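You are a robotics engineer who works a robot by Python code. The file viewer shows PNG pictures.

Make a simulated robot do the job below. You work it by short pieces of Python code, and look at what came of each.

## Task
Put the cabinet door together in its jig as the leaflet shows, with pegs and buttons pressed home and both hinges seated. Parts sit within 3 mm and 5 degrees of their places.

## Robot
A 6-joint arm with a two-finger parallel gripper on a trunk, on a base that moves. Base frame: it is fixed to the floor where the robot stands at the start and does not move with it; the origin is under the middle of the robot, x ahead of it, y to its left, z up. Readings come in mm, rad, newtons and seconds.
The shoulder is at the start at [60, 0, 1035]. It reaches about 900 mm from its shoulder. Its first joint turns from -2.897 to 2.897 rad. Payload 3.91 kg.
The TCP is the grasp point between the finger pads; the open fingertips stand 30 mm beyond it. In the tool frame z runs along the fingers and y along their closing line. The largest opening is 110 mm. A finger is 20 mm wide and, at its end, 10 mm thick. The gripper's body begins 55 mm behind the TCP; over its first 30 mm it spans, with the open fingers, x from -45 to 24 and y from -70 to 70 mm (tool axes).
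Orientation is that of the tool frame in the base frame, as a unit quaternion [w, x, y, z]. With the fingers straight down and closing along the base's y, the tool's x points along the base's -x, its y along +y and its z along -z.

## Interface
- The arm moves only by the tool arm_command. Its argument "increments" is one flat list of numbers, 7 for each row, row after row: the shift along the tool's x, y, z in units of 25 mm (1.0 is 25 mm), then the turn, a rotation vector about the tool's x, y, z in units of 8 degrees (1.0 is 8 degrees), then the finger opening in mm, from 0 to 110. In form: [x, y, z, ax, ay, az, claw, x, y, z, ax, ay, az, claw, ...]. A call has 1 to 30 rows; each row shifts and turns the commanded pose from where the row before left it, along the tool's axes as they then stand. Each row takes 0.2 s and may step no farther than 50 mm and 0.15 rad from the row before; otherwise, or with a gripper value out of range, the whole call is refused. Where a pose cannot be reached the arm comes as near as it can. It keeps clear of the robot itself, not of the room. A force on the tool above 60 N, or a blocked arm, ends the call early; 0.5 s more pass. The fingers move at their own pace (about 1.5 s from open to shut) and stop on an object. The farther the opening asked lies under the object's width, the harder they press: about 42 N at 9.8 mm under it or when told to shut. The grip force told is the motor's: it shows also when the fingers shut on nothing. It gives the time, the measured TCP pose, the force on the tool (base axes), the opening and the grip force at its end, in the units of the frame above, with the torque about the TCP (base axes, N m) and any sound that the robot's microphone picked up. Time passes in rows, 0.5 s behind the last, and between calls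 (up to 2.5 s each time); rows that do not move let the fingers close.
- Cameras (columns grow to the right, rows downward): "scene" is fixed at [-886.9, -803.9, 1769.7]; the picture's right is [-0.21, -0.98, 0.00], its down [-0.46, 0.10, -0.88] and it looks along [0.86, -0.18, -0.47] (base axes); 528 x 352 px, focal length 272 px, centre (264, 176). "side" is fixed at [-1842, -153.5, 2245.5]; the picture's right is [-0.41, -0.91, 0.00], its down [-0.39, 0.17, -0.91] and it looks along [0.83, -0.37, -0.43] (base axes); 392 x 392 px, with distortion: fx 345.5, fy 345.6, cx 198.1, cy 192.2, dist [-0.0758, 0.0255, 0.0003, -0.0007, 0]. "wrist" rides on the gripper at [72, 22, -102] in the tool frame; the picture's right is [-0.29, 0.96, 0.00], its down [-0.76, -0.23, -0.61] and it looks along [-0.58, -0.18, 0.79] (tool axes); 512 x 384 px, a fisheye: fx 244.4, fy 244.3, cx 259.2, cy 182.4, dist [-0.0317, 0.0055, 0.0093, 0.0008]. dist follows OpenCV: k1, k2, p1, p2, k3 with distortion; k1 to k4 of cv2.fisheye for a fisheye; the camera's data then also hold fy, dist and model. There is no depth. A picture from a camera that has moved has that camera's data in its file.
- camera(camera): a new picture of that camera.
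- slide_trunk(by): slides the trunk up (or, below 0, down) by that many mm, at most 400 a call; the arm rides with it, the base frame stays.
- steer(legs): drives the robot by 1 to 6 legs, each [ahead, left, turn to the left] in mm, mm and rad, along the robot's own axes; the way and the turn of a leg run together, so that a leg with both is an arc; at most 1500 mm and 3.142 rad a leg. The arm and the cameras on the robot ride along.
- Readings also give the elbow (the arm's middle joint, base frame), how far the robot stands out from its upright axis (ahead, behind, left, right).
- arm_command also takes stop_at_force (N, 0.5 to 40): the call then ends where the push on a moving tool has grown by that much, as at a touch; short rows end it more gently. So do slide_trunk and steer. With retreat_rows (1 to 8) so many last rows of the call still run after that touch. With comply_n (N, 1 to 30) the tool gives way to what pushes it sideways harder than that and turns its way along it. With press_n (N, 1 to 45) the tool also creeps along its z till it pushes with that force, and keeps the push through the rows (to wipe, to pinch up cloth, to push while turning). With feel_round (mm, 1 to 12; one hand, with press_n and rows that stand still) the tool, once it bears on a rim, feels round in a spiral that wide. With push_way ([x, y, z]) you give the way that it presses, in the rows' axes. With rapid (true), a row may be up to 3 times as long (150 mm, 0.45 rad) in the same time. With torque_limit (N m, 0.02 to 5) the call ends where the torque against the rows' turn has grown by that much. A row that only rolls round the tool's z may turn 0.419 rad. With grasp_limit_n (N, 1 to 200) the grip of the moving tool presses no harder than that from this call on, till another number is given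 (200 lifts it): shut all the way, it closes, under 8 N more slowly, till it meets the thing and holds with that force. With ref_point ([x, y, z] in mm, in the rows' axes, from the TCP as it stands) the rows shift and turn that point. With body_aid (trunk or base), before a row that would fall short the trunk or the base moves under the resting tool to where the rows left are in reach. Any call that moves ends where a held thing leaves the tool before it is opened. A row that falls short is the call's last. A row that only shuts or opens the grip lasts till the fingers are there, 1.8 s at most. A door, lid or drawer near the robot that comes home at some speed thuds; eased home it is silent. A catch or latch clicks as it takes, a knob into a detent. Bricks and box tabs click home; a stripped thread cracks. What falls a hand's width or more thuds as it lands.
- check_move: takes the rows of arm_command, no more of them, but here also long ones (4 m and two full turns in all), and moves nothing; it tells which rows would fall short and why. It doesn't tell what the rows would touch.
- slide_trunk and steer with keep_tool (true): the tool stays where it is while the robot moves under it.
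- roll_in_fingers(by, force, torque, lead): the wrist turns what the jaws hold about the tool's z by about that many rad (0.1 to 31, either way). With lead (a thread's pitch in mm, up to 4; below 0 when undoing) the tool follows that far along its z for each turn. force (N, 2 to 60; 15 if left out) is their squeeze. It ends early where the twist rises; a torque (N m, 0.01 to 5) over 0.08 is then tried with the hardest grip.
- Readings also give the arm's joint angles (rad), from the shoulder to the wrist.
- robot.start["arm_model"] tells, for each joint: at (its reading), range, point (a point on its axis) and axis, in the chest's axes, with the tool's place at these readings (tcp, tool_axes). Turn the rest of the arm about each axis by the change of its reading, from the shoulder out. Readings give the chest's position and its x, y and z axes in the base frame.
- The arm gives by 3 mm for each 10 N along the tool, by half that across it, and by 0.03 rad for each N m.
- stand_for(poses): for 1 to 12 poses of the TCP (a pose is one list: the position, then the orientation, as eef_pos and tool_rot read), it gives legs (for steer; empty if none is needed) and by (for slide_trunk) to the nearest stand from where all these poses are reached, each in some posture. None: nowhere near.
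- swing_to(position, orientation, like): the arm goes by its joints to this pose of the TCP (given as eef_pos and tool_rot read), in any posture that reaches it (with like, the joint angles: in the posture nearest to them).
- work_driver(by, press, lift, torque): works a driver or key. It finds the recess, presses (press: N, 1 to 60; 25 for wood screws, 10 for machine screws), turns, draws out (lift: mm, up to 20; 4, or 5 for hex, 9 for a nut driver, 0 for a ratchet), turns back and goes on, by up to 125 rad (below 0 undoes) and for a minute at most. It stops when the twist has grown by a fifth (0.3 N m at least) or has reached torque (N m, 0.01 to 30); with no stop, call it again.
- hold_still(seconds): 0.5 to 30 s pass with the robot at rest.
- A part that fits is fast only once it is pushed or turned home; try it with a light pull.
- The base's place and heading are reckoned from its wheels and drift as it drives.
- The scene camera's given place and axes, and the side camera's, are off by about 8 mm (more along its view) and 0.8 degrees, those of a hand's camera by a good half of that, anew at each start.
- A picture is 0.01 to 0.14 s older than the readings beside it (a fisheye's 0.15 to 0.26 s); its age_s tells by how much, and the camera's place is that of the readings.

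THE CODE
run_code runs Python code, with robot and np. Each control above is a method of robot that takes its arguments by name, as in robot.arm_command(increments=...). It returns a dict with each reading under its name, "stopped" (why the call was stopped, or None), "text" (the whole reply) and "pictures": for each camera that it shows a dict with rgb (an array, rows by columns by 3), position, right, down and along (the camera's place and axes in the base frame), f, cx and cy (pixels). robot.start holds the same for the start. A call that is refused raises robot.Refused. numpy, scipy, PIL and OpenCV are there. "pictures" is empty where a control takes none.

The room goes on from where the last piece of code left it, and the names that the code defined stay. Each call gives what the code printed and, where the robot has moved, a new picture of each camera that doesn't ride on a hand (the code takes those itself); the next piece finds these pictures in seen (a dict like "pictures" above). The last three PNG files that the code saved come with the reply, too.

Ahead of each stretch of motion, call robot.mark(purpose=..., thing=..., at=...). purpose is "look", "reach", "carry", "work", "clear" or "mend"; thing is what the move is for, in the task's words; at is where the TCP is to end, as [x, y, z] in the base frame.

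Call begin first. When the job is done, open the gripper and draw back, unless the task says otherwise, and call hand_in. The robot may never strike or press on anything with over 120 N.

Request:
begin()

```text
The code runs in /workdir/runs/start0.
t: 0.0
eef_pos: [238.2, -288.1, 1052.2]
tool_rot: [0.0, 0.001, 1.0, 0.0]
ft_force: [0.4, 0.2, 0.7]
wrist_torque: [-0.03, -0.02, 0.0]
finger_gap: 109.8
grasp_force: 0.0
joint angles: [1.014, 0.171, 0.0, 1.742, 0.0, 1.229, -1.014]
elbow: [78.0, -28.0, 1398.0]
trunk travel left (down, up): [-475.0, 115.0]
robot x, y, heading: [-0.1, -1.3, 0.005]
stands out: [296.0, 296.0, 296.0, 358.0]
chest position: [0.5, -0.2, 1034.6]
chest axes: [[1.0, 0.0, 0.0], [0.0, 1.0, 0.0001], [0.0, -0.0001, 1.0]]
at 0 s; pictures: scene, side
```

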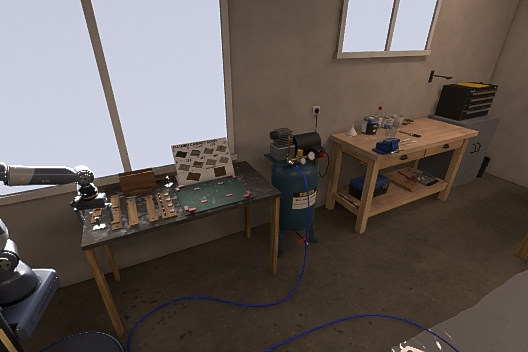

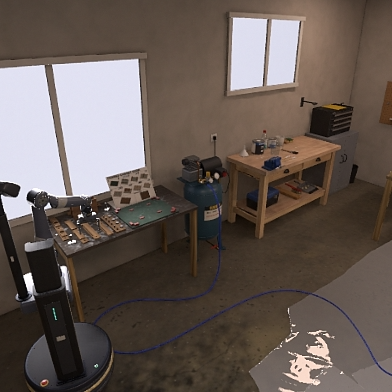

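```python
import json
from PIL import Image
print({k:(v if k!='pictures' else list(v.keys())) for k,v in robot.start.items()})
r=robot.camera(camera='wrist')
print(r.keys()); p=r['pictures']['wrist']; print({k:v for k,v in p.items() if k!='rgb'})
Image.fromarray(p['rgb']).resize((1024,768),Image.LANCZOS).save('w0.png')
s=robot.start['pictures']['scene']
Image.fromarray(s['rgb']).crop((60,120,300,260)).resize((1440,840),Image.LANCZOS).save('s0.png')
s=robot.start['pictures']['side']
Image.fromarray(s['rgb']).crop((20,150,220,280)).resize((1400,910),Image.LANCZOS).save('s1.png')
```

```text
{'stopped': None, 'text': 't: 0.0\neef_pos: [238.2, -288.1, 1052.2]\ntool_rot: [0.0, 0.001, 1.0, 0.0]\nft_force: [0.4, 0.2, 0.7]\nwrist_torque: [-0.03, -0.02, 0.0]\nfinger_gap: 109.8\ngrasp_force: 0.0\njoint angles: [1.014, 0.171, 0.0, 1.742, 0.0, 1.229, -1.014]\nelbow: [78.0, -28.0, 1398.0]\ntrunk travel left (down, up): [-475.0, 115.0]\nrobot x, y, heading: [-0.1, -1.3, 0.005]\nstands out: [296.0, 296.0, 296.0, 358.0]\nchest position: [0.5, -0.2, 1034.6]\nchest axes: [[1.0, 0.0, 0.0], [0.0, 1.0, 0.0001], [0.0, -0.0001, 1.0]]', 't': 0.0, 'eef_pos': [238.2, -288.1, 1052.2], 'tool_rot': [0.0, 0.001, 1.0, 0.0], 'ft_force': [0.4, 0.2, 0.7], 'wrist_torque': [-0.03, -0.02, 0.0], 'finger_gap': 109.8, 'grasp_force': 0.0, 'joint angles': [1.014, 0.171, 0.0, 1.742, 0.0, 1.229, -1.014], 'elbow': [78.0, -28.0, 1398.0], 'trunk travel left (down, up)': [-475.0, 115.0], 'robot x, y, heading': [-0.1, -1.3, 0.005], 'stands out': [296.0, 296.0, 296.0, 358.0], 'chest position': [0.5, -0.2, 1034.6], 'chest axes': [[1.0, 0.0, 0.0], [0.0, 1.0, 0.0001], [0.0, -0.0001, 1.0]], 'pictures': ['scene', 'wrist', 'side'], 'arm_model': {'at': [1.01439, 0.17104, 0.0, 1.74097, -0.00017, 1.22941, -1.01404], 'range': [[-2.86234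, 2.86234], [-1.46608, 2.05949], [0.0, 0.0], [0.03491, 2.6529], [-2.86234, 2.86234], [-2.00713, 2.00713], [-3.00197, 3.00197]], 'point': [[60.0, 0.1, -165.5], [60.0, 0.1, 0.2], [69.8, -15.7, 107.8], [77.1, -27.4, 364.0], [125.3, -104.9, 299.7], [239.0, -287.8, 223.2], [239.0, -287.8, 153.2]], 'axis': [[0.0, -0.0001, -1.0], [0.8491, 0.5282, 0.0], [0.0, 0.0, 0.0], [0.8491, 0.5282, 0.0], [0.4977, -0.8002, -0.3347], [0.8491, 0.5282, -0.0002], [-0.0001, -0.0002, -1.0]], 'slides': [False, False, False, False, False, False, False], 'tcp': [239.0, -287.8, 18.2], 'tool_axes': [[-1.0, 0.0003, 0.0001], [0.0003, 1.0, -0.0002], [-0.0001, -0.0002, -1.0]]}}
dict_keys(['stopped', 'text', 'taken', 'pictures'])
{'position': array([ 167.9, -266.1, 1155. ]), 'right': array([2.908e-01, 9.568e-01, 6.000e-04]), 'down': array([ 0.7594, -0.2312,  0.6082]), 'along': array([ 0.5821, -0.1764, -0.7938]), 'f': 244.4, 'cx': 259.2, 'cy': 182.4, 'fy': 244.3, 'dist': array([-0.0317,  0.0055,  0.0093,  0.0008]), 'model': 'fisheye', 'age_s': 0.212}
at 0 s; pictures: w0.png, s0.png, s1.png
```

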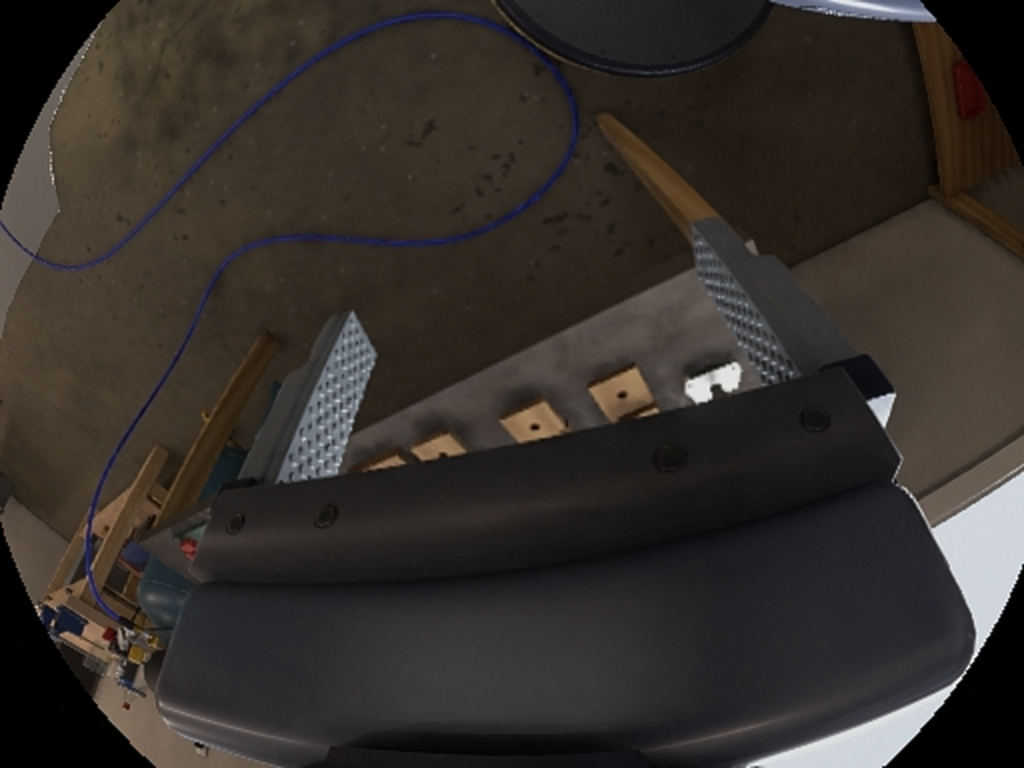

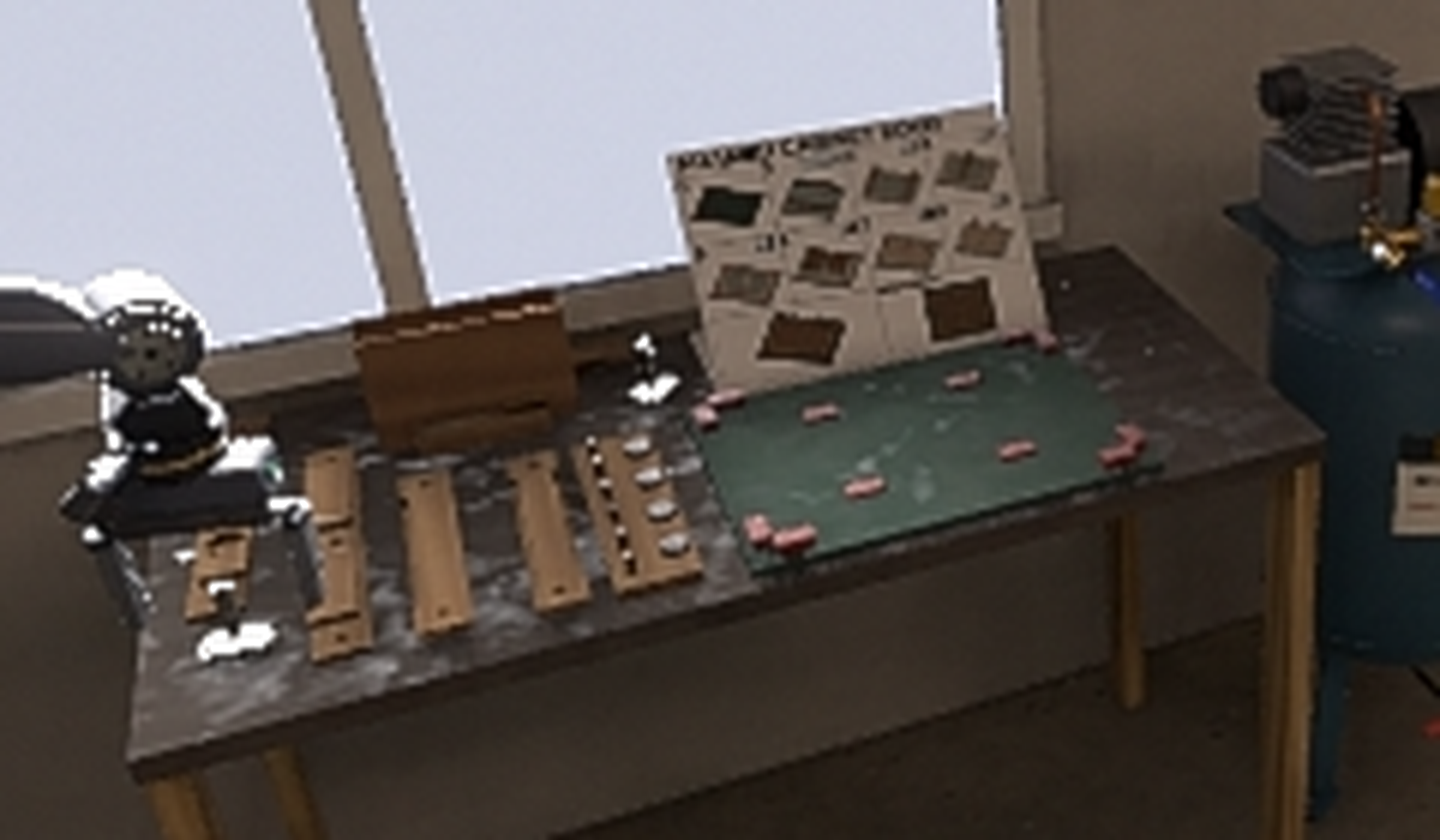

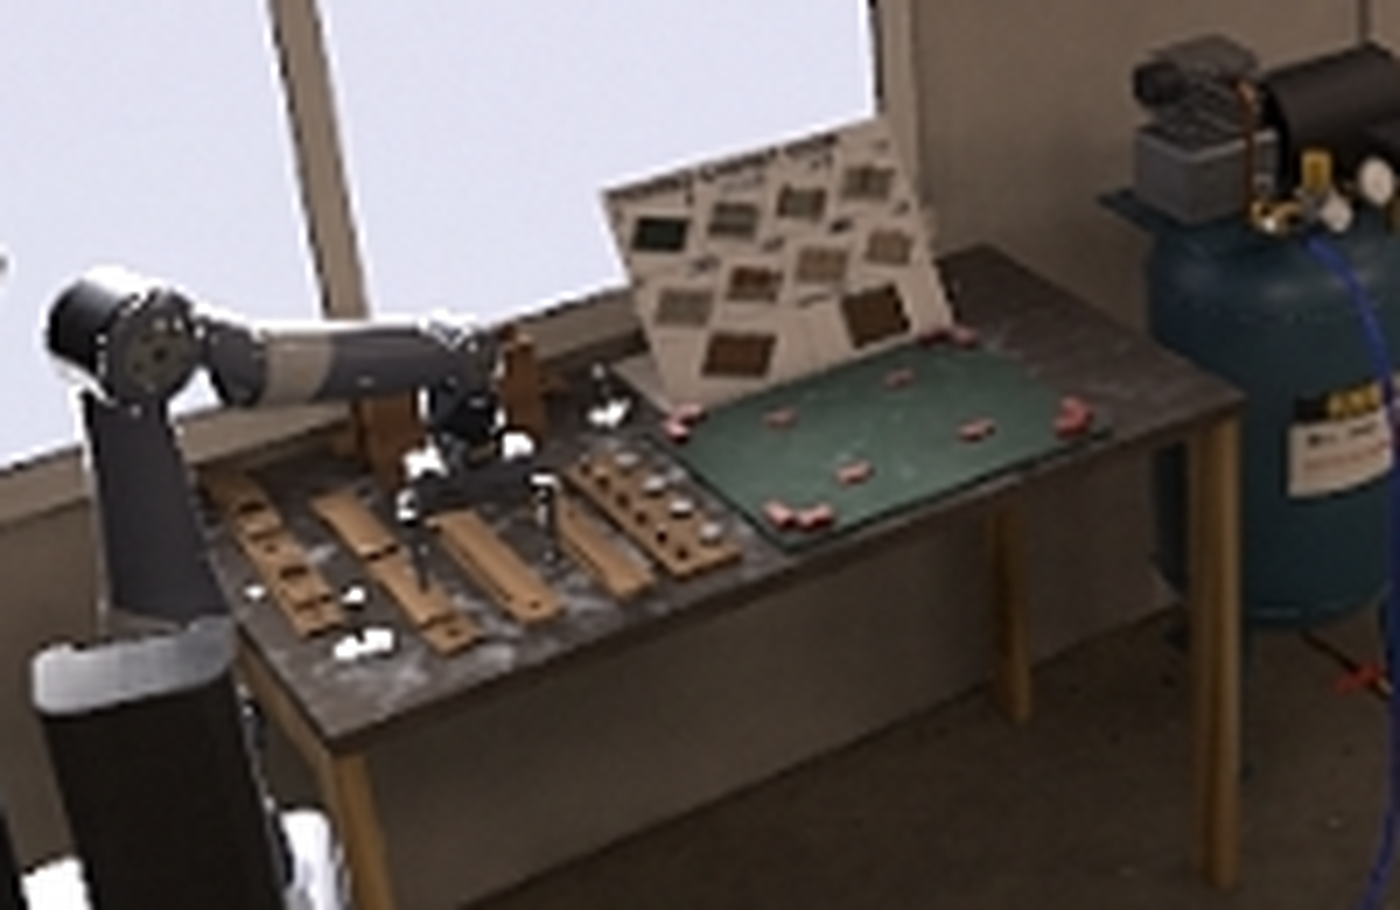

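```python
import cv2
from scipy.spatial.transform import Rotation as Rot
np.set_printoptions(precision=2,suppress=True,linewidth=150)
def camR(p): return np.array([p['right'],p['down'],p['along']],float).T
def ray(p,uv):
    uv=np.array(uv,float).reshape(-1,1,2)
    K=np.array([[p['f'],0,p['cx']],[0,p.get('fy',p['f']),p['cy']],[0,0,1]],float)
    if p.get('model')=='fisheye':
        x=(uv[:,0,0]-K[0,2])/K[0,0]; y=(uv[:,0,1]-K[1,2])/K[1,1]
        td=np.hypot(x,y); k=p['dist']; th=td.copy()
        for _ in range(30):
            f=th*(1+k[0]*th**2+k[1]*th**4+k[2]*th**6+k[3]*th**8)-td
            df=1+3*k[0]*th**2+5*k[1]*th**4+7*k[2]*th**6+9*k[3]*th**8
            th=th-f/df
        s=np.sin(th)/np.maximum(td,1e-9)
        d=np.c_[x*s,y*s,np.cos(th)]
    else:
        dist=np.array(p['dist'],float) if 'dist' in p and p['dist'] is not None else np.zeros(5)
        n=cv2.undistortPoints(uv,K,dist)[:,0]
        d=np.c_[n,np.ones(len(n))]
    d=d@camR(p).T
    return d/np.linalg.norm(d,axis=1,keepdims=True)
def proj(p,X):
    X=np.array(X,float).reshape(-1,3)
    c=(X-np.array(p['position']))@camR(p)
    fx=p['f']; fy=p.get('fy',fx)
    if p.get('model')=='fisheye':
        r=np.hypot(c[:,0],c[:,1]); th=np.arctan2(r,c[:,2]); k=p['dist']
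        td=th*(1+k[0]*th**2+k[1]*th**4+k[2]*th**6+k[3]*th**8)
        s=td/np.maximum(r,1e-9)
        return np.c_[fx*c[:,0]*s+p['cx'],fy*c[:,1]*s+p['cy']]
    x=c[:,0]/c[:,2]; y=c[:,1]/c[:,2]
    if 'dist' in p and p['dist'] is not None:
        k1,k2,p1,p2,k3=p['dist']; r2=x*x+y*y; g=1+k1*r2+k2*r2**2+k3*r2**3
        x,y=x*g+2*p1*x*y+p2*(r2+2*x*x), y*g+p1*(r2+2*y*y)+2*p2*x*y
    return np.c_[fx*x+p['cx'],fy*y+p['cy']]
def tri(obs):
    A=np.zeros((3,3));b=np.zeros(3)
    for p,uv in obs:
        d=ray(p,uv)[0];M=np.eye(3)-np.outer(d,d);A+=M;b+=M@np.array(p['position'])
    X=np.linalg.solve(A,b)
    return X,[np.round(proj(p,X)[0]-np.array(uv),1) for p,uv in obs]
def onz(p,uv,z):
    d=ray(p,uv);o=np.array(p['position'],float)
    return o+d*((z-o[2])/d[:,2])[:,None]
S0=robot.start['pictures']['scene'];D0=robot.start['pictures']['side']
print({k:v for k,v in S0.items() if k!='rgb'},{k:v for k,v in D0.items() if k!='rgb'})
sc=lambda u,v:(60+u/6-.5,120+v/6-.5); sd=lambda u,v:(20+u/7-.5,150+v/7-.5)
pts={'tNL':((127,762),(330,740)),'tNR':((1325,437),(1245,398)),'tFR':((1112,246),(980,243)),
'leafTL':((668,155),(604,190)),'leafTR':((995,103),(885,116)),'leafBR':((1052,335),(955,328)),
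'jigNL':((752,575),(787,550)),'jigNR':((1165,468),(1112,430)),'hingeA':((238,640),(365,642)),'hingeB':((653,390),(608,413)),
'redNL':((797,540),(815,518)),'redNR':((1130,437),(1075,410)),'redFL':((725,398),(688,413)),'redFR':((1045,340),(962,335)),'panelTR':((553,292),(532,335))}
for k,(a,b) in pts.items():
    print(k,*tri([(S0,sc(*a)),(D0,sd(*b))]))
```

```text
{'position': array([-886.9, -803.9, 1769.7]), 'right': array([-0.21, -0.98,  0.  ]), 'down': array([-0.46,  0.1 , -0.88]), 'along': array([ 0.86, -0.18, -0.47]), 'f': 272.0, 'cx': 264.0, 'cy': 176.0, 'age_s': 0.043} {'position': array([-1842. ,  -153.5,  2245.5]), 'right': array([-0.41, -0.91,  0.  ]), 'down': array([-0.39,  0.17, -0.91]), 'along': array([ 0.83, -0.37, -0.43]), 'f': 345.5, 'cx': 198.1, 'cy': 192.2, 'fy': 345.6, 'dist': array([-0.08,  0.03,  0.  , -0.  ,  0.  ]), 'model': 'radial', 'age_s': 0.087}
tNL [ 322.31 -114.58  825.44] [array([-0.7, -2.2]), array([0.7, 1.5])]
tNR [  510.09 -1195.17   893.96] [array([-0.8, -1.7]), array([0.7, 1.2])]
tFR [ 1144.92 -1065.98   849.96] [array([-0.4, -2.8]), array([0.5, 2.3])]
leafTL [ 984.75 -534.44 1085.22] [array([-0.1, -2.8]), array([0.2, 2.2])]
leafTR [1084.49 -921.2  1086.06] [array([ 0.1, -2.8]), array([0. , 2.2])]
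leafBR [ 902.08 -954.26  848.56] [array([-0.7, -2.9]), array([0.7, 2.3])]
jigNL [ 452.99 -617.26  850.36] [array([-0.8, -2.4]), array([0.8, 1.6])]
jigNR [  510.29 -1025.84   882.81] [array([-1. , -2.4]), array([0.9, 1.7])]
hingeA [ 456.38 -165.17  844.35] [array([-0.7, -2.6]), array([0.7, 1.8])]
hingeB [ 844.99 -491.26  853.17] [array([-0.5, -2.6]), array([0.6, 2. ])]
redNL [ 489.07 -659.44  860.95] [array([-0.8, -2.5]), array([0.8, 1.7])]
redNR [  570.84 -1000.49   886.02] [array([-0.8, -2.2]), array([0.8, 1.6])]
redFL [ 778.68 -577.11  868.52] [array([-0.5, -2.5]), array([0.6, 1.9])]
redFR [ 826.45 -939.94  878.77] [array([-0.6, -2.5]), array([0.6, 2. ])]
panelTR [ 830.94 -411.34  987.25] [array([-0.2, -1.9]), array([0.3, 1.4])]
at 0 s; pictures: none, as the robot has not moved
```

```python
Image.fromarray(D0['rgb']).crop((0,170,230,392)).resize((1150,1110),Image.LANCZOS).save('s1.png')
Image.fromarray(S0['rgb']).crop((0,140,330,352)).resize((1320,848),Image.LANCZOS).save('s0.png')
W0=p
print(onz(S0,[(127,348),(140,320),(180,299),(240,303),(290,298),(304,265),(260,351),(360,316),(440,335)],0))
print(onz(W0,np.array([(470,20),(575,120),(500,228),(250,245),(150,410),(70,268),(300,70),(603,118),(270,335)])/2,0))
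print(onz(W0,np.array([(350,435),(500,365),(690,272),(745,240),(622,393),(535,426),(442,455),(715,385)])/2,850))
print(onz(S0,[(122,335),(274,273),(116,281),(249,237)],0))
```

```text
[[  274.77  -162.2      0.  ]
 [  458.26  -207.09    -0.  ]
 [  574.6   -468.35     0.  ]
 [  448.79  -903.21     0.  ]
 [  414.06 -1276.09     0.  ]
 [  703.06 -1487.3     -0.  ]
 [   84.24  -981.91     0.  ]
 [  172.56 -1715.95     0.  ]
 [  -59.63 -2163.21    -0.  ]]
[[   66.41  -346.11     0.  ]
 [  369.4   -189.59     0.  ]
 [  587.1   -441.05     0.  ]
 [  385.43 -1124.58     0.  ]
 [  794.05 -2066.44     0.  ]
 [  114.09 -1955.92     0.  ]
 [   16.41  -763.12     0.  ]
 [  380.36  -124.39     0.  ]
 [  675.45 -1233.43     0.  ]]
[[ 424.93 -508.97  850.  ]
 [ 387.53 -347.78  850.  ]
 [ 346.75 -190.49  850.  ]
 [ 330.68 -144.73  850.  ]
 [ 445.35 -259.48  850.  ]
 [ 460.4  -339.61  850.  ]
 [ 472.79 -433.54  850.  ]
 [ 462.25 -177.39  850.  ]]
[[  370.7   -110.79     0.  ]
 [  670.99 -1215.13     0.  ]
 [  851.56    44.07     0.  ]
 [ 1154.33 -1082.72     0.  ]]
at 0 s; pictures: s1.png, s0.png
```

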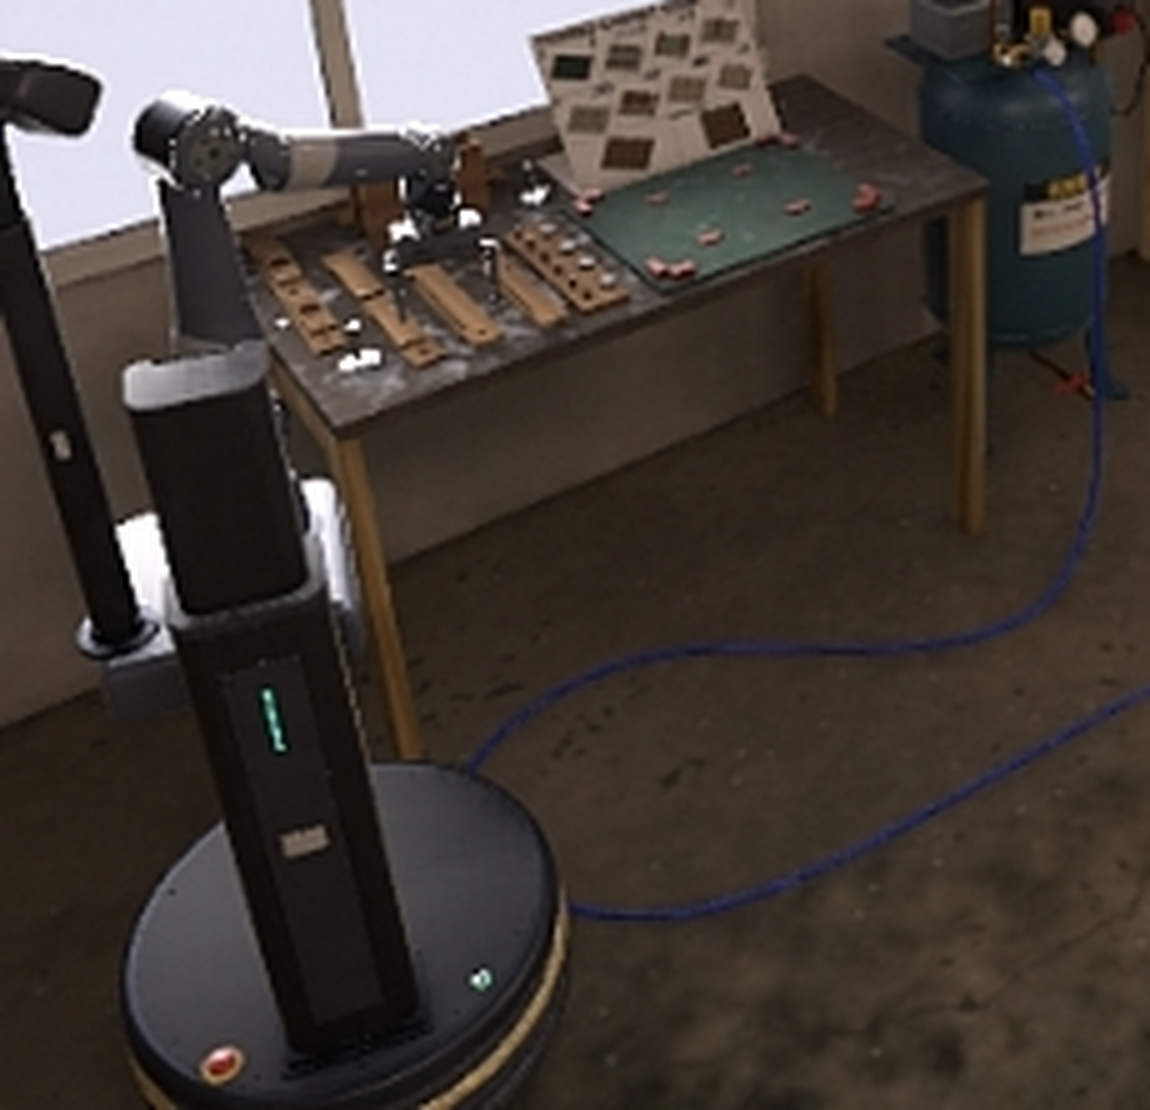

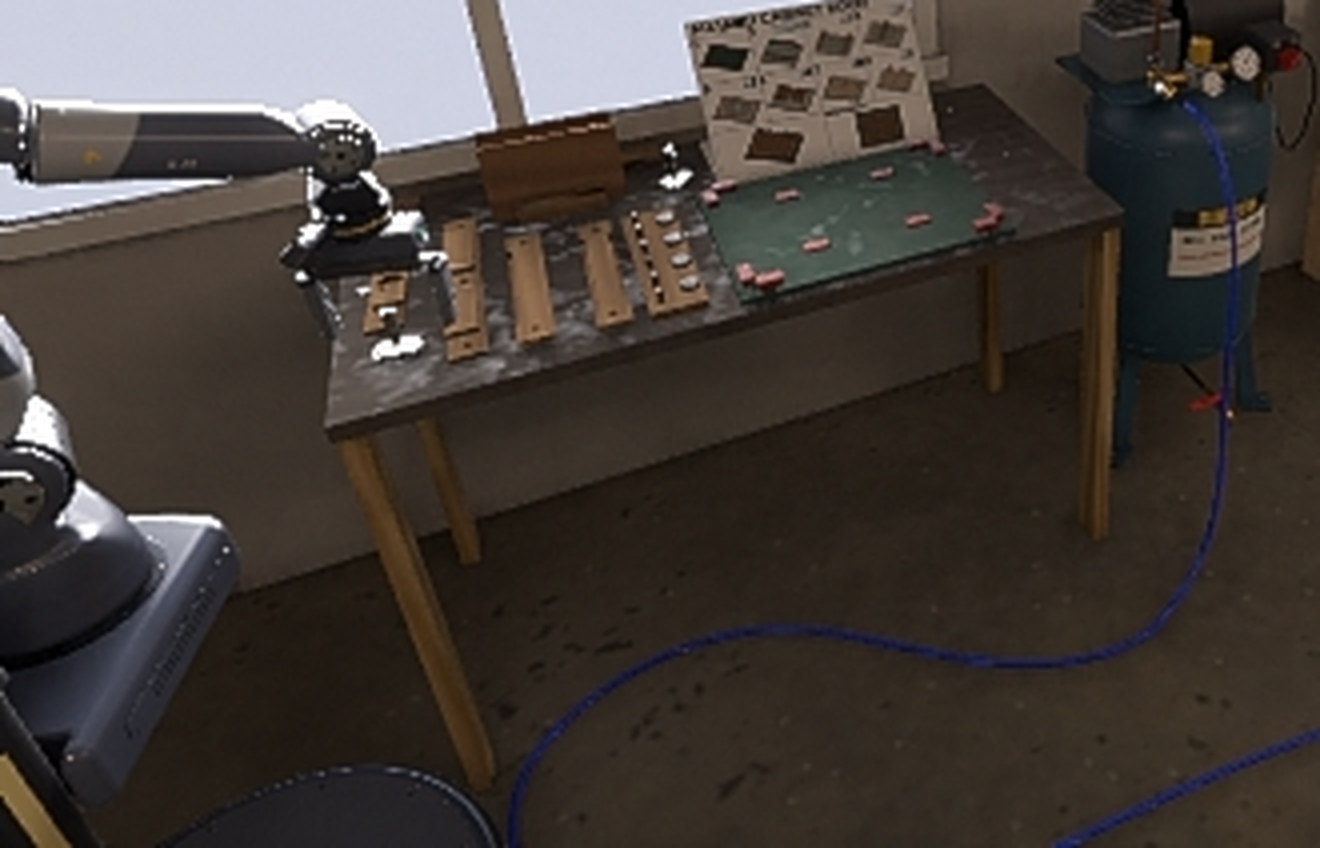

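```python
print(tri([(S0,(55,269.5)),(D0,(66,267))]))
print(onz(S0,[(55,269.5),(33,269.5),(22,327)],850))
def rect(p,org,ang,ur,vr,z,s):
    # image: up = +u, left = +v ; s px per mm
    U=np.array([np.cos(ang),np.sin(ang),0]);V=np.array([-np.sin(ang),np.cos(ang),0])
    us=ur[1]-(np.arange(int((ur[1]-ur[0])*s))+.5)/s; vs=vr[1]-(np.arange(int((vr[1]-vr[0])*s))+.5)/s
    uu,vv=np.meshgrid(us,vs,indexing='ij')
    X=np.array([org[0],org[1],z])+uu[...,None]*U+vv[...,None]*V
    m=proj(p,X.reshape(-1,3)).reshape(len(us),len(vs),2).astype(np.float32)
    return cv2.remap(p['rgb'],m[...,0],m[...,1],cv2.INTER_CUBIC)
a=rect(S0,(322,-115),np.radians(15),(-50,650),(-1300,50),850,1)
Image.fromarray(a).save('s0.png')
a=rect(D0,(322,-115),np.radians(15),(-50,650),(-1300,50),850,1)
Image.fromarray(a).save('s1.png')
```

```text
(array([120.12, -99.58, 875.39]), [array([-0.5, -1.6]), array([0.5, 1. ])])
[[ 137.92  -86.08  850.  ]
 [ 157.63    7.96  850.  ]
 [-130.48  -92.21  850.  ]]
at 0 s; pictures: s0.png, s1.png
```

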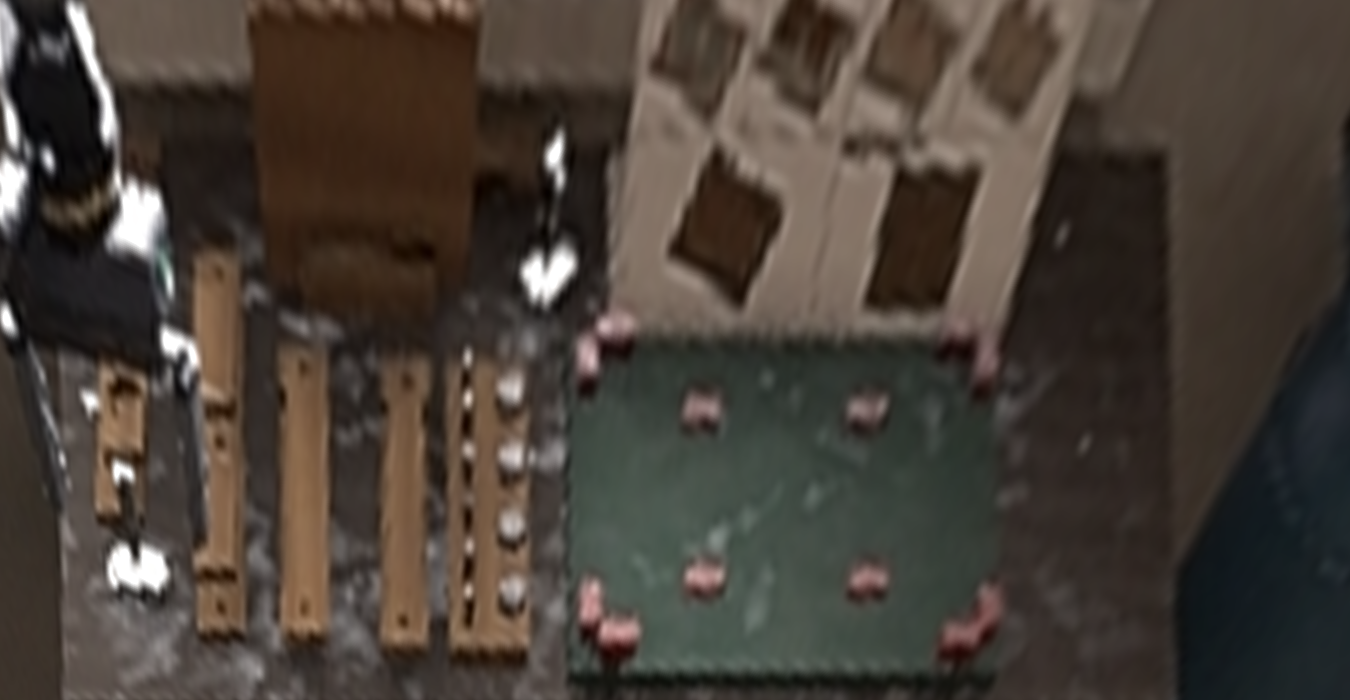

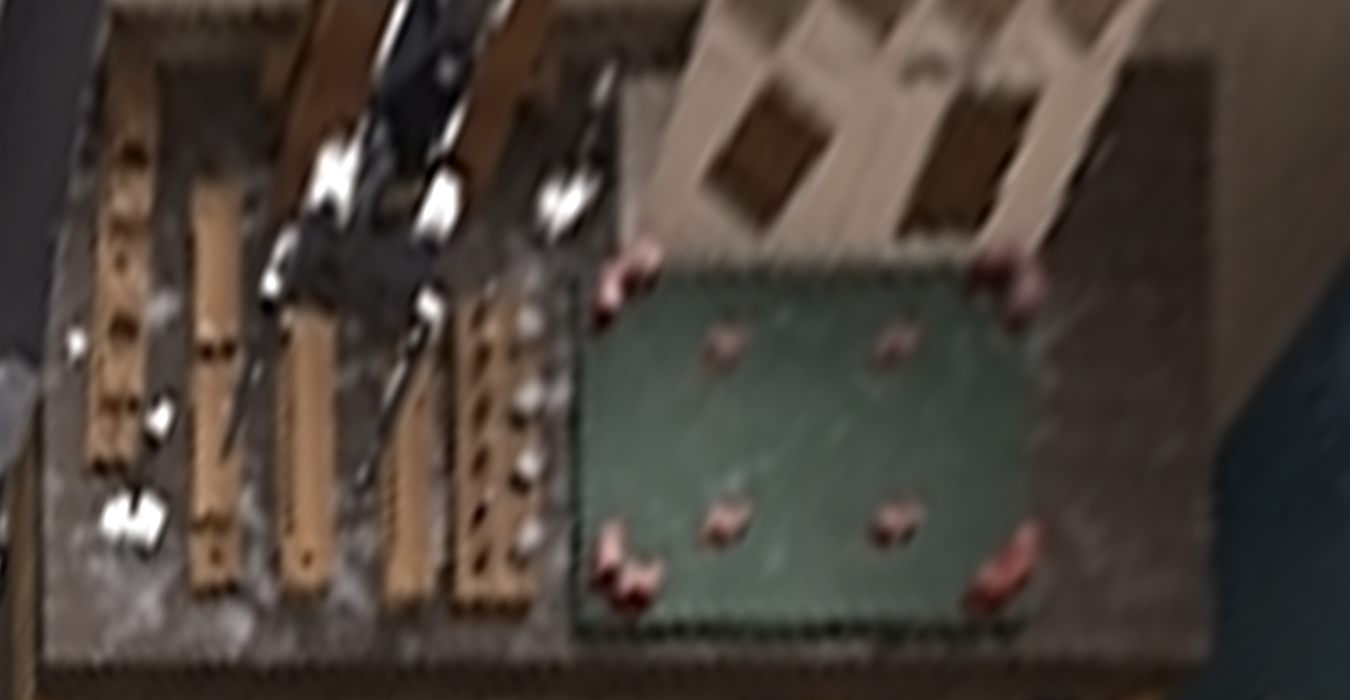

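```python
ANG=np.radians(15); ORG=np.array([322.,-115.,0])
def Rz(a): return Rot.from_euler('z',a).as_matrix()
def T(u,v,z): return ORG+Rz(ANG)@np.array([u,v,z],float)
def Ti(X): return (np.array(X,float)-ORG)@Rz(ANG)
def q2R(q): return Rot.from_quat([q[1],q[2],q[3],q[0]]).as_matrix()
def R2q(R):
    q=Rot.from_matrix(R).as_quat(); return [q[3],q[0],q[1],q[2]]
RD=np.diag([-1.,1,-1])
last=robot.start
def show(r):
    global last
    last=r
    print('stop',r['stopped'],'| t',r['t'],'| tab',Ti(r['eef_pos']),'| F',r['ft_force'],'M',r['wrist_torque'],'| gap',r['finger_gap'],r['grasp_force'],'| q',r['joint angles'])
    return r
G=T(-240,-500,0); print(G)
a=np.array([40,-380.]); d=G[:2]-a
# second leg is an arc: chord is the way turned by half the turn
w=(Rz(-ANG/2)@np.r_[d,0])[:2]
robot.mark(purpose='look',thing='leaflet',at=list(T(0,-788,1052)))
r=robot.steer(legs=[[40,-380,0],[float(w[0]),float(w[1]),float(ANG-0.005)]])
show(r); print(r['text'])
```

```text
[ 219.59 -660.08    0.  ]
stop None | t 4.2 | tab [  16.87 -783.98 1052.9 ] | F [0.4, 0.0, 0.3] M [0.02, -0.01, -0.01] | gap 109.8 0.1 | q [1.014, 0.171, 0.0, 1.742, 0.0, 1.23, -1.014]
t: 4.2
eef_pos: [541.2, -867.9, 1052.9]
tool_rot: [0.001, -0.143, 0.99, 0.0]
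ft_force: [0.4, 0.0, 0.3]
wrist_torque: [0.02, -0.01, -0.01]
finger_gap: 109.8
grasp_force: 0.1
joint angles: [1.014, 0.171, 0.0, 1.742, 0.0, 1.23, -1.014]
elbow: [314.3, -663.1, 1397.3]
trunk travel left (down, up): [-475.0, 115.0]
robot x, y, heading: [233.1, -656.1, 0.284]
stands out: [296.0, 296.0, 296.0, 358.0]
chest position: [231.0, -657.8, 1034.3]
chest axes: [[0.9593, 0.2823, 0.0001], [-0.2823, 0.9593, -0.0002], [-0.0001, 0.0002, 1.0]]
at 4 s; pictures: scene, side
```

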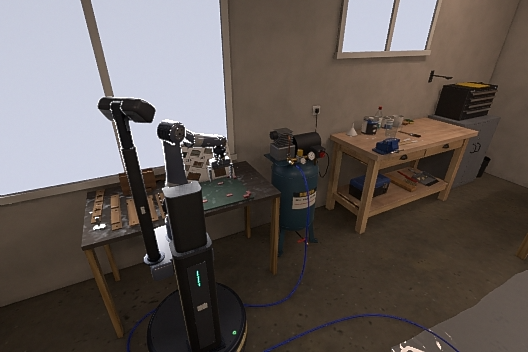

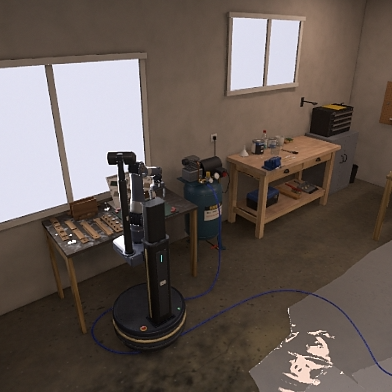

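```python
PICS={}
def snap(name):
    p=robot.camera(camera='wrist')['pictures']['wrist']; p['tcp']=np.array(last['eef_pos']); p['R']=q2R(last['tool_rot']); PICS[name]=p; return p
def save(a,name,s=1):
    im=Image.fromarray(a)
    if s!=1: im=im.resize((int(im.width*s),int(im.height*s)),Image.LANCZOS)
    im.save(name)
p=snap('a1'); save(p['rgb'],'w0.png',2)
save(rect(seen['scene'],ORG,ANG,(-50,650),(-600,50),850,1.5),'s0.png')
save(rect(seen['side'],ORG,ANG,(-50,650),(-600,50),850,1.5),'s1.png')
print(Ti(last['chest position']))
```

```text
[-228.39 -500.75 1034.3 ]
at 4 s; pictures: w0.png, s0.png, s1.png
```

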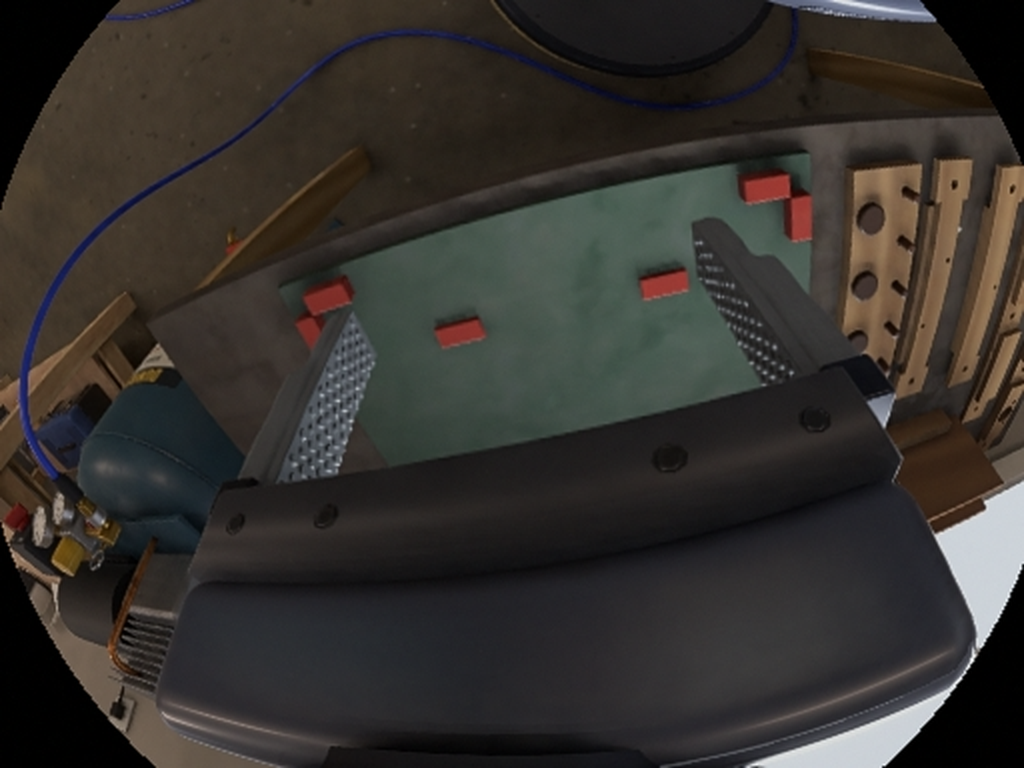

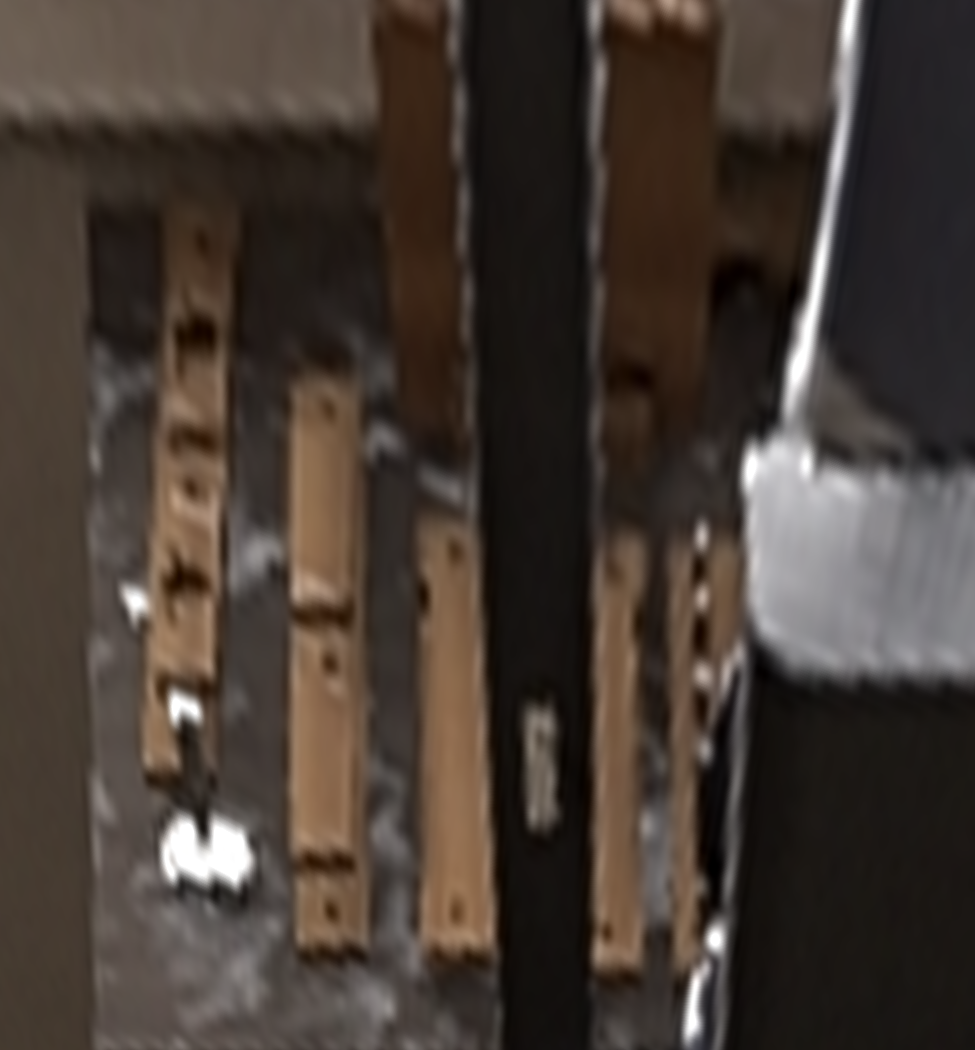

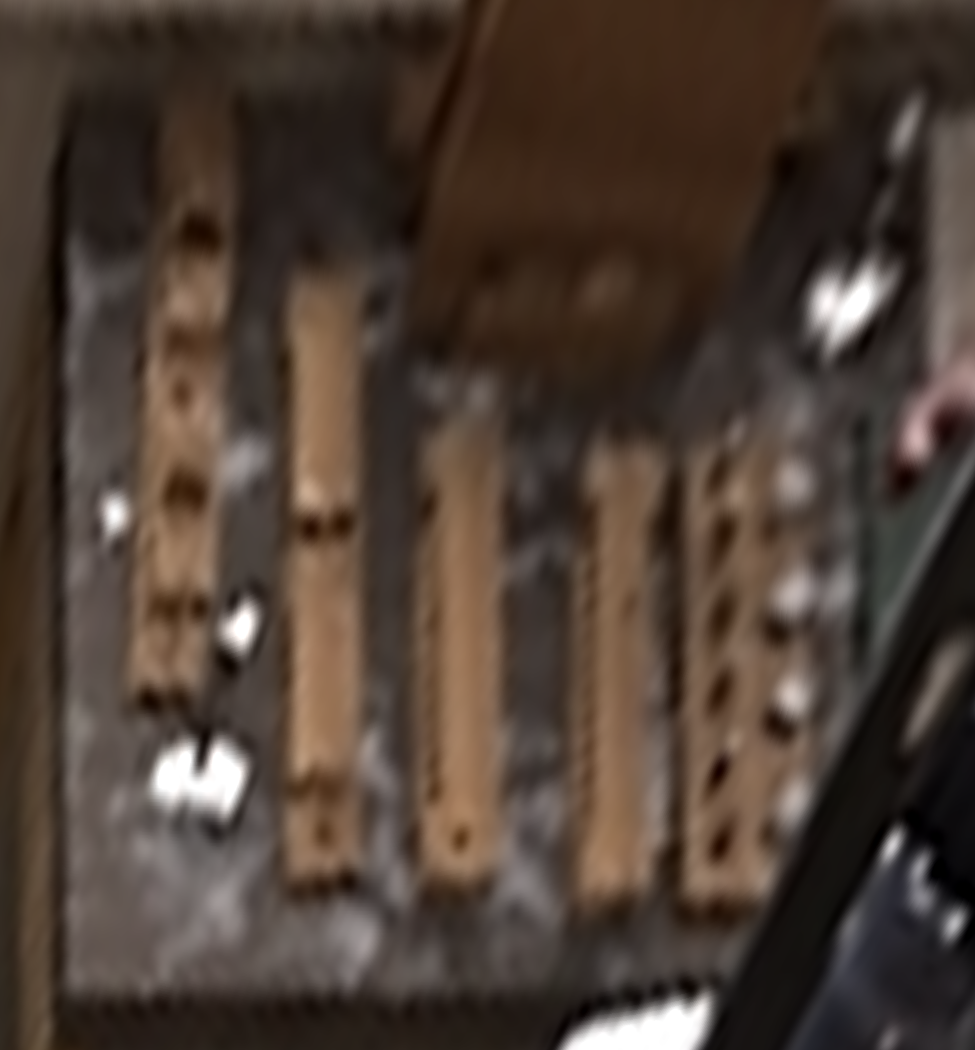

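```python
from scipy.spatial.transform import Slerp
def Rt(yaw=0,pitch=0,roll=0):
    # tool orientation; yaw about vertical (deg, rel. table), pitch>0 swings fingers toward tool -x (outward)
    return Rz(ANG+np.radians(yaw))@RD@Rot.from_euler('y',-np.radians(pitch)).as_matrix()@Rot.from_euler('x',np.radians(roll)).as_matrix()
CMD={'p':np.array(last['eef_pos'],float),'R':q2R(last['tool_rot']),'g':110.}
def sync():
    CMD['p']=np.array(last['eef_pos'],float);CMD['R']=q2R(last['tool_rot'])
def plan(wps,v=40,w=0.12,blend=40,vend=None,start=None):
    st=start or (CMD['p'],CMD['R'],CMD['g'])
    P=[np.array(st[0],float)];Rs=[st[1]];Gs=[st[2]]
    for wp in wps:
        P.append(np.array(wp[0],float)); Rs.append(Rs[-1] if len(wp)<2 or wp[1] is None else wp[1]); Gs.append(Gs[-1] if len(wp)<3 or wp[2] is None else wp[2])
    n=len(P)-1; sl=Slerp(np.arange(n+1),Rot.from_matrix(np.array(Rs)))
    L=[max(np.linalg.norm(P[i+1]-P[i]),1e-6) for i in range(n)]
    ts=np.linspace(0,n,n*200+1)
    pos=np.array([np.interp(ts,np.arange(n+1),np.array(P)[:,k]) for k in range(3)]).T
    for i in range(1,n):
        b=min(blend,L[i-1]*.45,L[i]*.45); t0=i-b/L[i-1]; t1=i+b/L[i]
        A=P[i]+(P[i-1]-P[i])*b/L[i-1];B=P[i]+(P[i+1]-P[i])*b/L[i]
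        m=(ts>t0)&(ts<t1); s=np.where(ts[m]<i,.5*(ts[m]-t0)/(i-t0),.5+.5*(ts[m]-i)/(t1-i))[:,None]
        pos[m]=(1-s)**2*A+2*s*(1-s)*P[i]+s*s*B
    rr=sl(ts); gg=np.interp(ts,np.arange(n+1),Gs)
    dp=np.linalg.norm(np.diff(pos,axis=0),axis=1); da=(rr[:-1].inv()*rr[1:]).magnitude()
    c=np.r_[0,np.cumsum(np.maximum(np.maximum(dp/v,da/w),1e-7))]; C=c[-1]
    N=max(1,int(np.ceil(C+ (2 if C>1.5 else 1 if C>0.3 else 0))))
    wt=np.array([min(1,(k+1)/3.,(N-k)/3.) for k in range(N)]); 
    while C*wt.max()/wt.sum()>1.12: N+=1; wt=np.array([min(1,(k+1)/3.,(N-k)/3.) for k in range(N)])
    cs=np.cumsum(wt)/wt.sum()*C; tk=np.clip(np.interp(cs,c,ts),0,n); tk[-1]=n
    rows=[];p0=P[0];R0=Rs[0]
    for t in tk:
        p1=np.array([np.interp(t,ts,pos[:,k]) for k in range(3)]);R1=sl(t).as_matrix()
        rows.append(np.r_[R0.T@(p1-p0)/25,np.degrees(Rot.from_matrix(R0.T@R1).as_rotvec())/8,np.clip(np.interp(t,ts,gg),0,110)]);p0,R0=p1,R1
    return np.array(rows),(P[-1],Rs[-1],Gs[-1])
def flat(rows): return [float(x) for x in np.array(rows).ravel()]
def chk(wps,**k):
    rows,_=plan(wps,**k)
    if len(rows)>30: rows,_=plan(wps,v=120,w=.35)
    r=robot.check_move(increments=flat(rows)); print(len(rows),r['text']); return r
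def go(wps,v=40,w=0.12,blend=40,**kw):
    rows,e=plan(wps,v=v,w=w,blend=blend)
    for i in range(0,len(rows),30):
        r=robot.arm_command(increments=flat(rows[i:i+30]),**kw); show(r)
        if r['stopped']: print(r['text']); sync(); CMD['g']=float(rows[min(i+29,len(rows)-1)][6]); return r
    CMD['p'],CMD['R'],CMD['g']=e
    print('  err',np.array(r['eef_pos'])-e[0],np.degrees(Rot.from_matrix(q2R(r['tool_rot'])@e[1].T).as_rotvec()))
    return r
CAMOFF=np.array([72,22,-102.])
R1=Rt(0,32); P1=T(215,-760,1140)-R1@CAMOFF; print(Ti(P1))
chk([(P1,R1)])
robot.mark(purpose='look',thing='leaflet',at=list(P1))
go([(P1,R1)])
p=snap('l1'); save(p['rgb'][::-1,::-1].copy(),'w0.png',2.5)
```

```text
[ 330.11 -782.   1091.65]
10 every row is in reach
stop None | t 7.3 | tab [ 329.95 -782.77 1093.3 ] | F [0.3, -0.6, -0.9] M [0.02, -0.03, 0.0] | gap 109.8 0.0 | q [0.651, 0.532, 0.0, 1.239, 0.393, 0.941, -0.789]
  err [ 0.04 -0.79  1.65] [-0.    0.14 -0.04]
at 7 s; pictures: scene, side, w0.png
```

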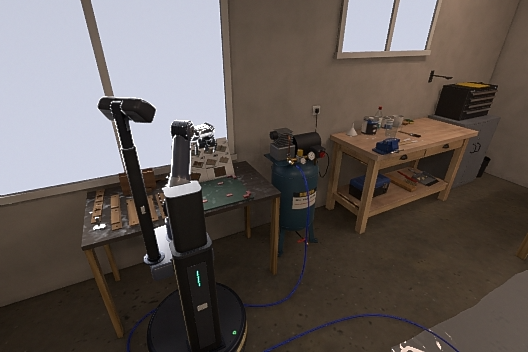

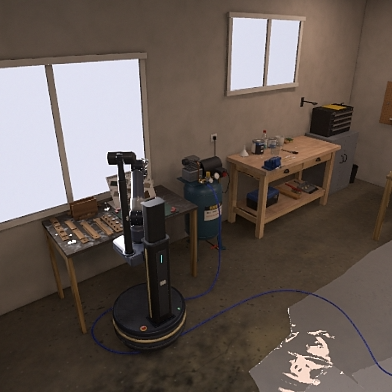

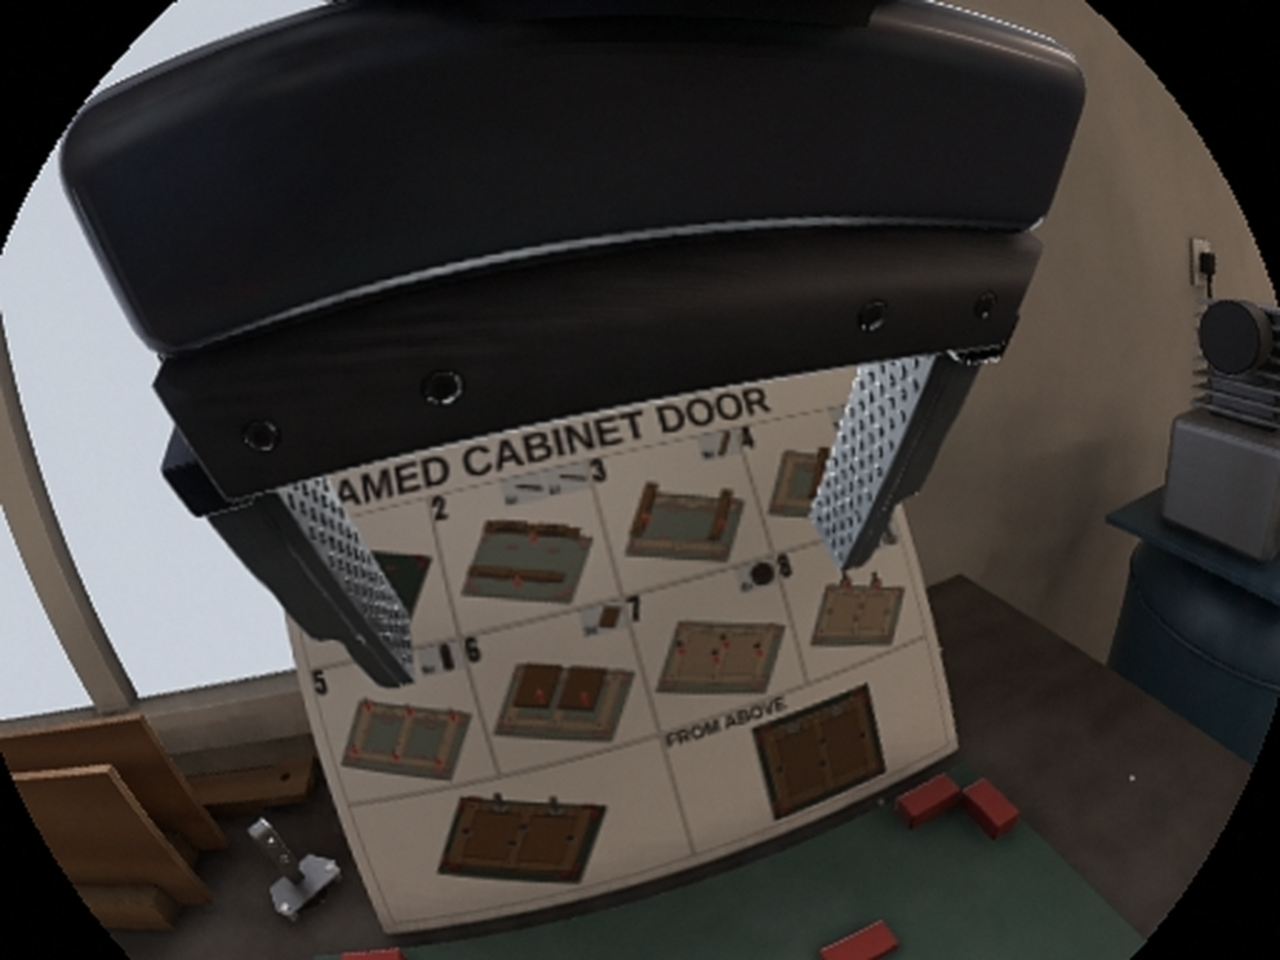

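```python
def view(p,look,up,fov,size):
    look=np.array(look,float)-p['position'];look/=np.linalg.norm(look)
    right=np.cross(look,up);right/=np.linalg.norm(right);down=np.cross(look,right)
    W,H=size;f=W/2/np.tan(np.radians(fov/2))
    xx,yy=np.meshgrid(np.arange(W)-W/2,np.arange(H)-H/2)
    X=p['position']+look*f+xx[...,None]*right+yy[...,None]*down
    m=proj(p,X.reshape(-1,3)).reshape(H,W,2).astype(np.float32)
    return cv2.remap(p['rgb'],m[...,0],m[...,1],cv2.INTER_LANCZOS4)
def plane(p,o,ex,ey,W,H,s):
    xx,yy=np.meshgrid((np.arange(int(W*s))+.5)/s,(np.arange(int(H*s))+.5)/s)
    X=o+xx[...,None]*ex+yy[...,None]*ey
    m=proj(p,X.reshape(-1,3)).reshape(xx.shape+(2,)).astype(np.float32)
    return cv2.remap(p['rgb'],m[...,0],m[...,1],cv2.INTER_LANCZOS4)
def bright(a,g=1.6,gam=.8): return (np.clip((a/255.*g),0,1)**gam*255).astype(np.uint8)
p=PICS['l1']
fl=lambda x,y,s=2.5:(511-(x/s-.5),383-(y/s-.5))
print(Ti(onz(p,[fl(388,933),fl(958,750)],855)))
ex=Rz(ANG)@np.array([0,-1.,0]); tl=np.radians(35); ey=Rz(ANG)@np.array([-np.sin(tl),0,-np.cos(tl)])
o=Ti(onz(p,[fl(388,933)],855))[0]; o=T(*o)-ey*320-ex*10
a=plane(p,o,ex,ey,420,330,3.5); save(bright(a),'w0.png')
LEAF=(o,ex,ey)
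```

```text
[[ 400.22 -625.84  855.  ]
 [ 401.65 -974.68  855.  ]]
at 7 s; pictures: w0.png
```

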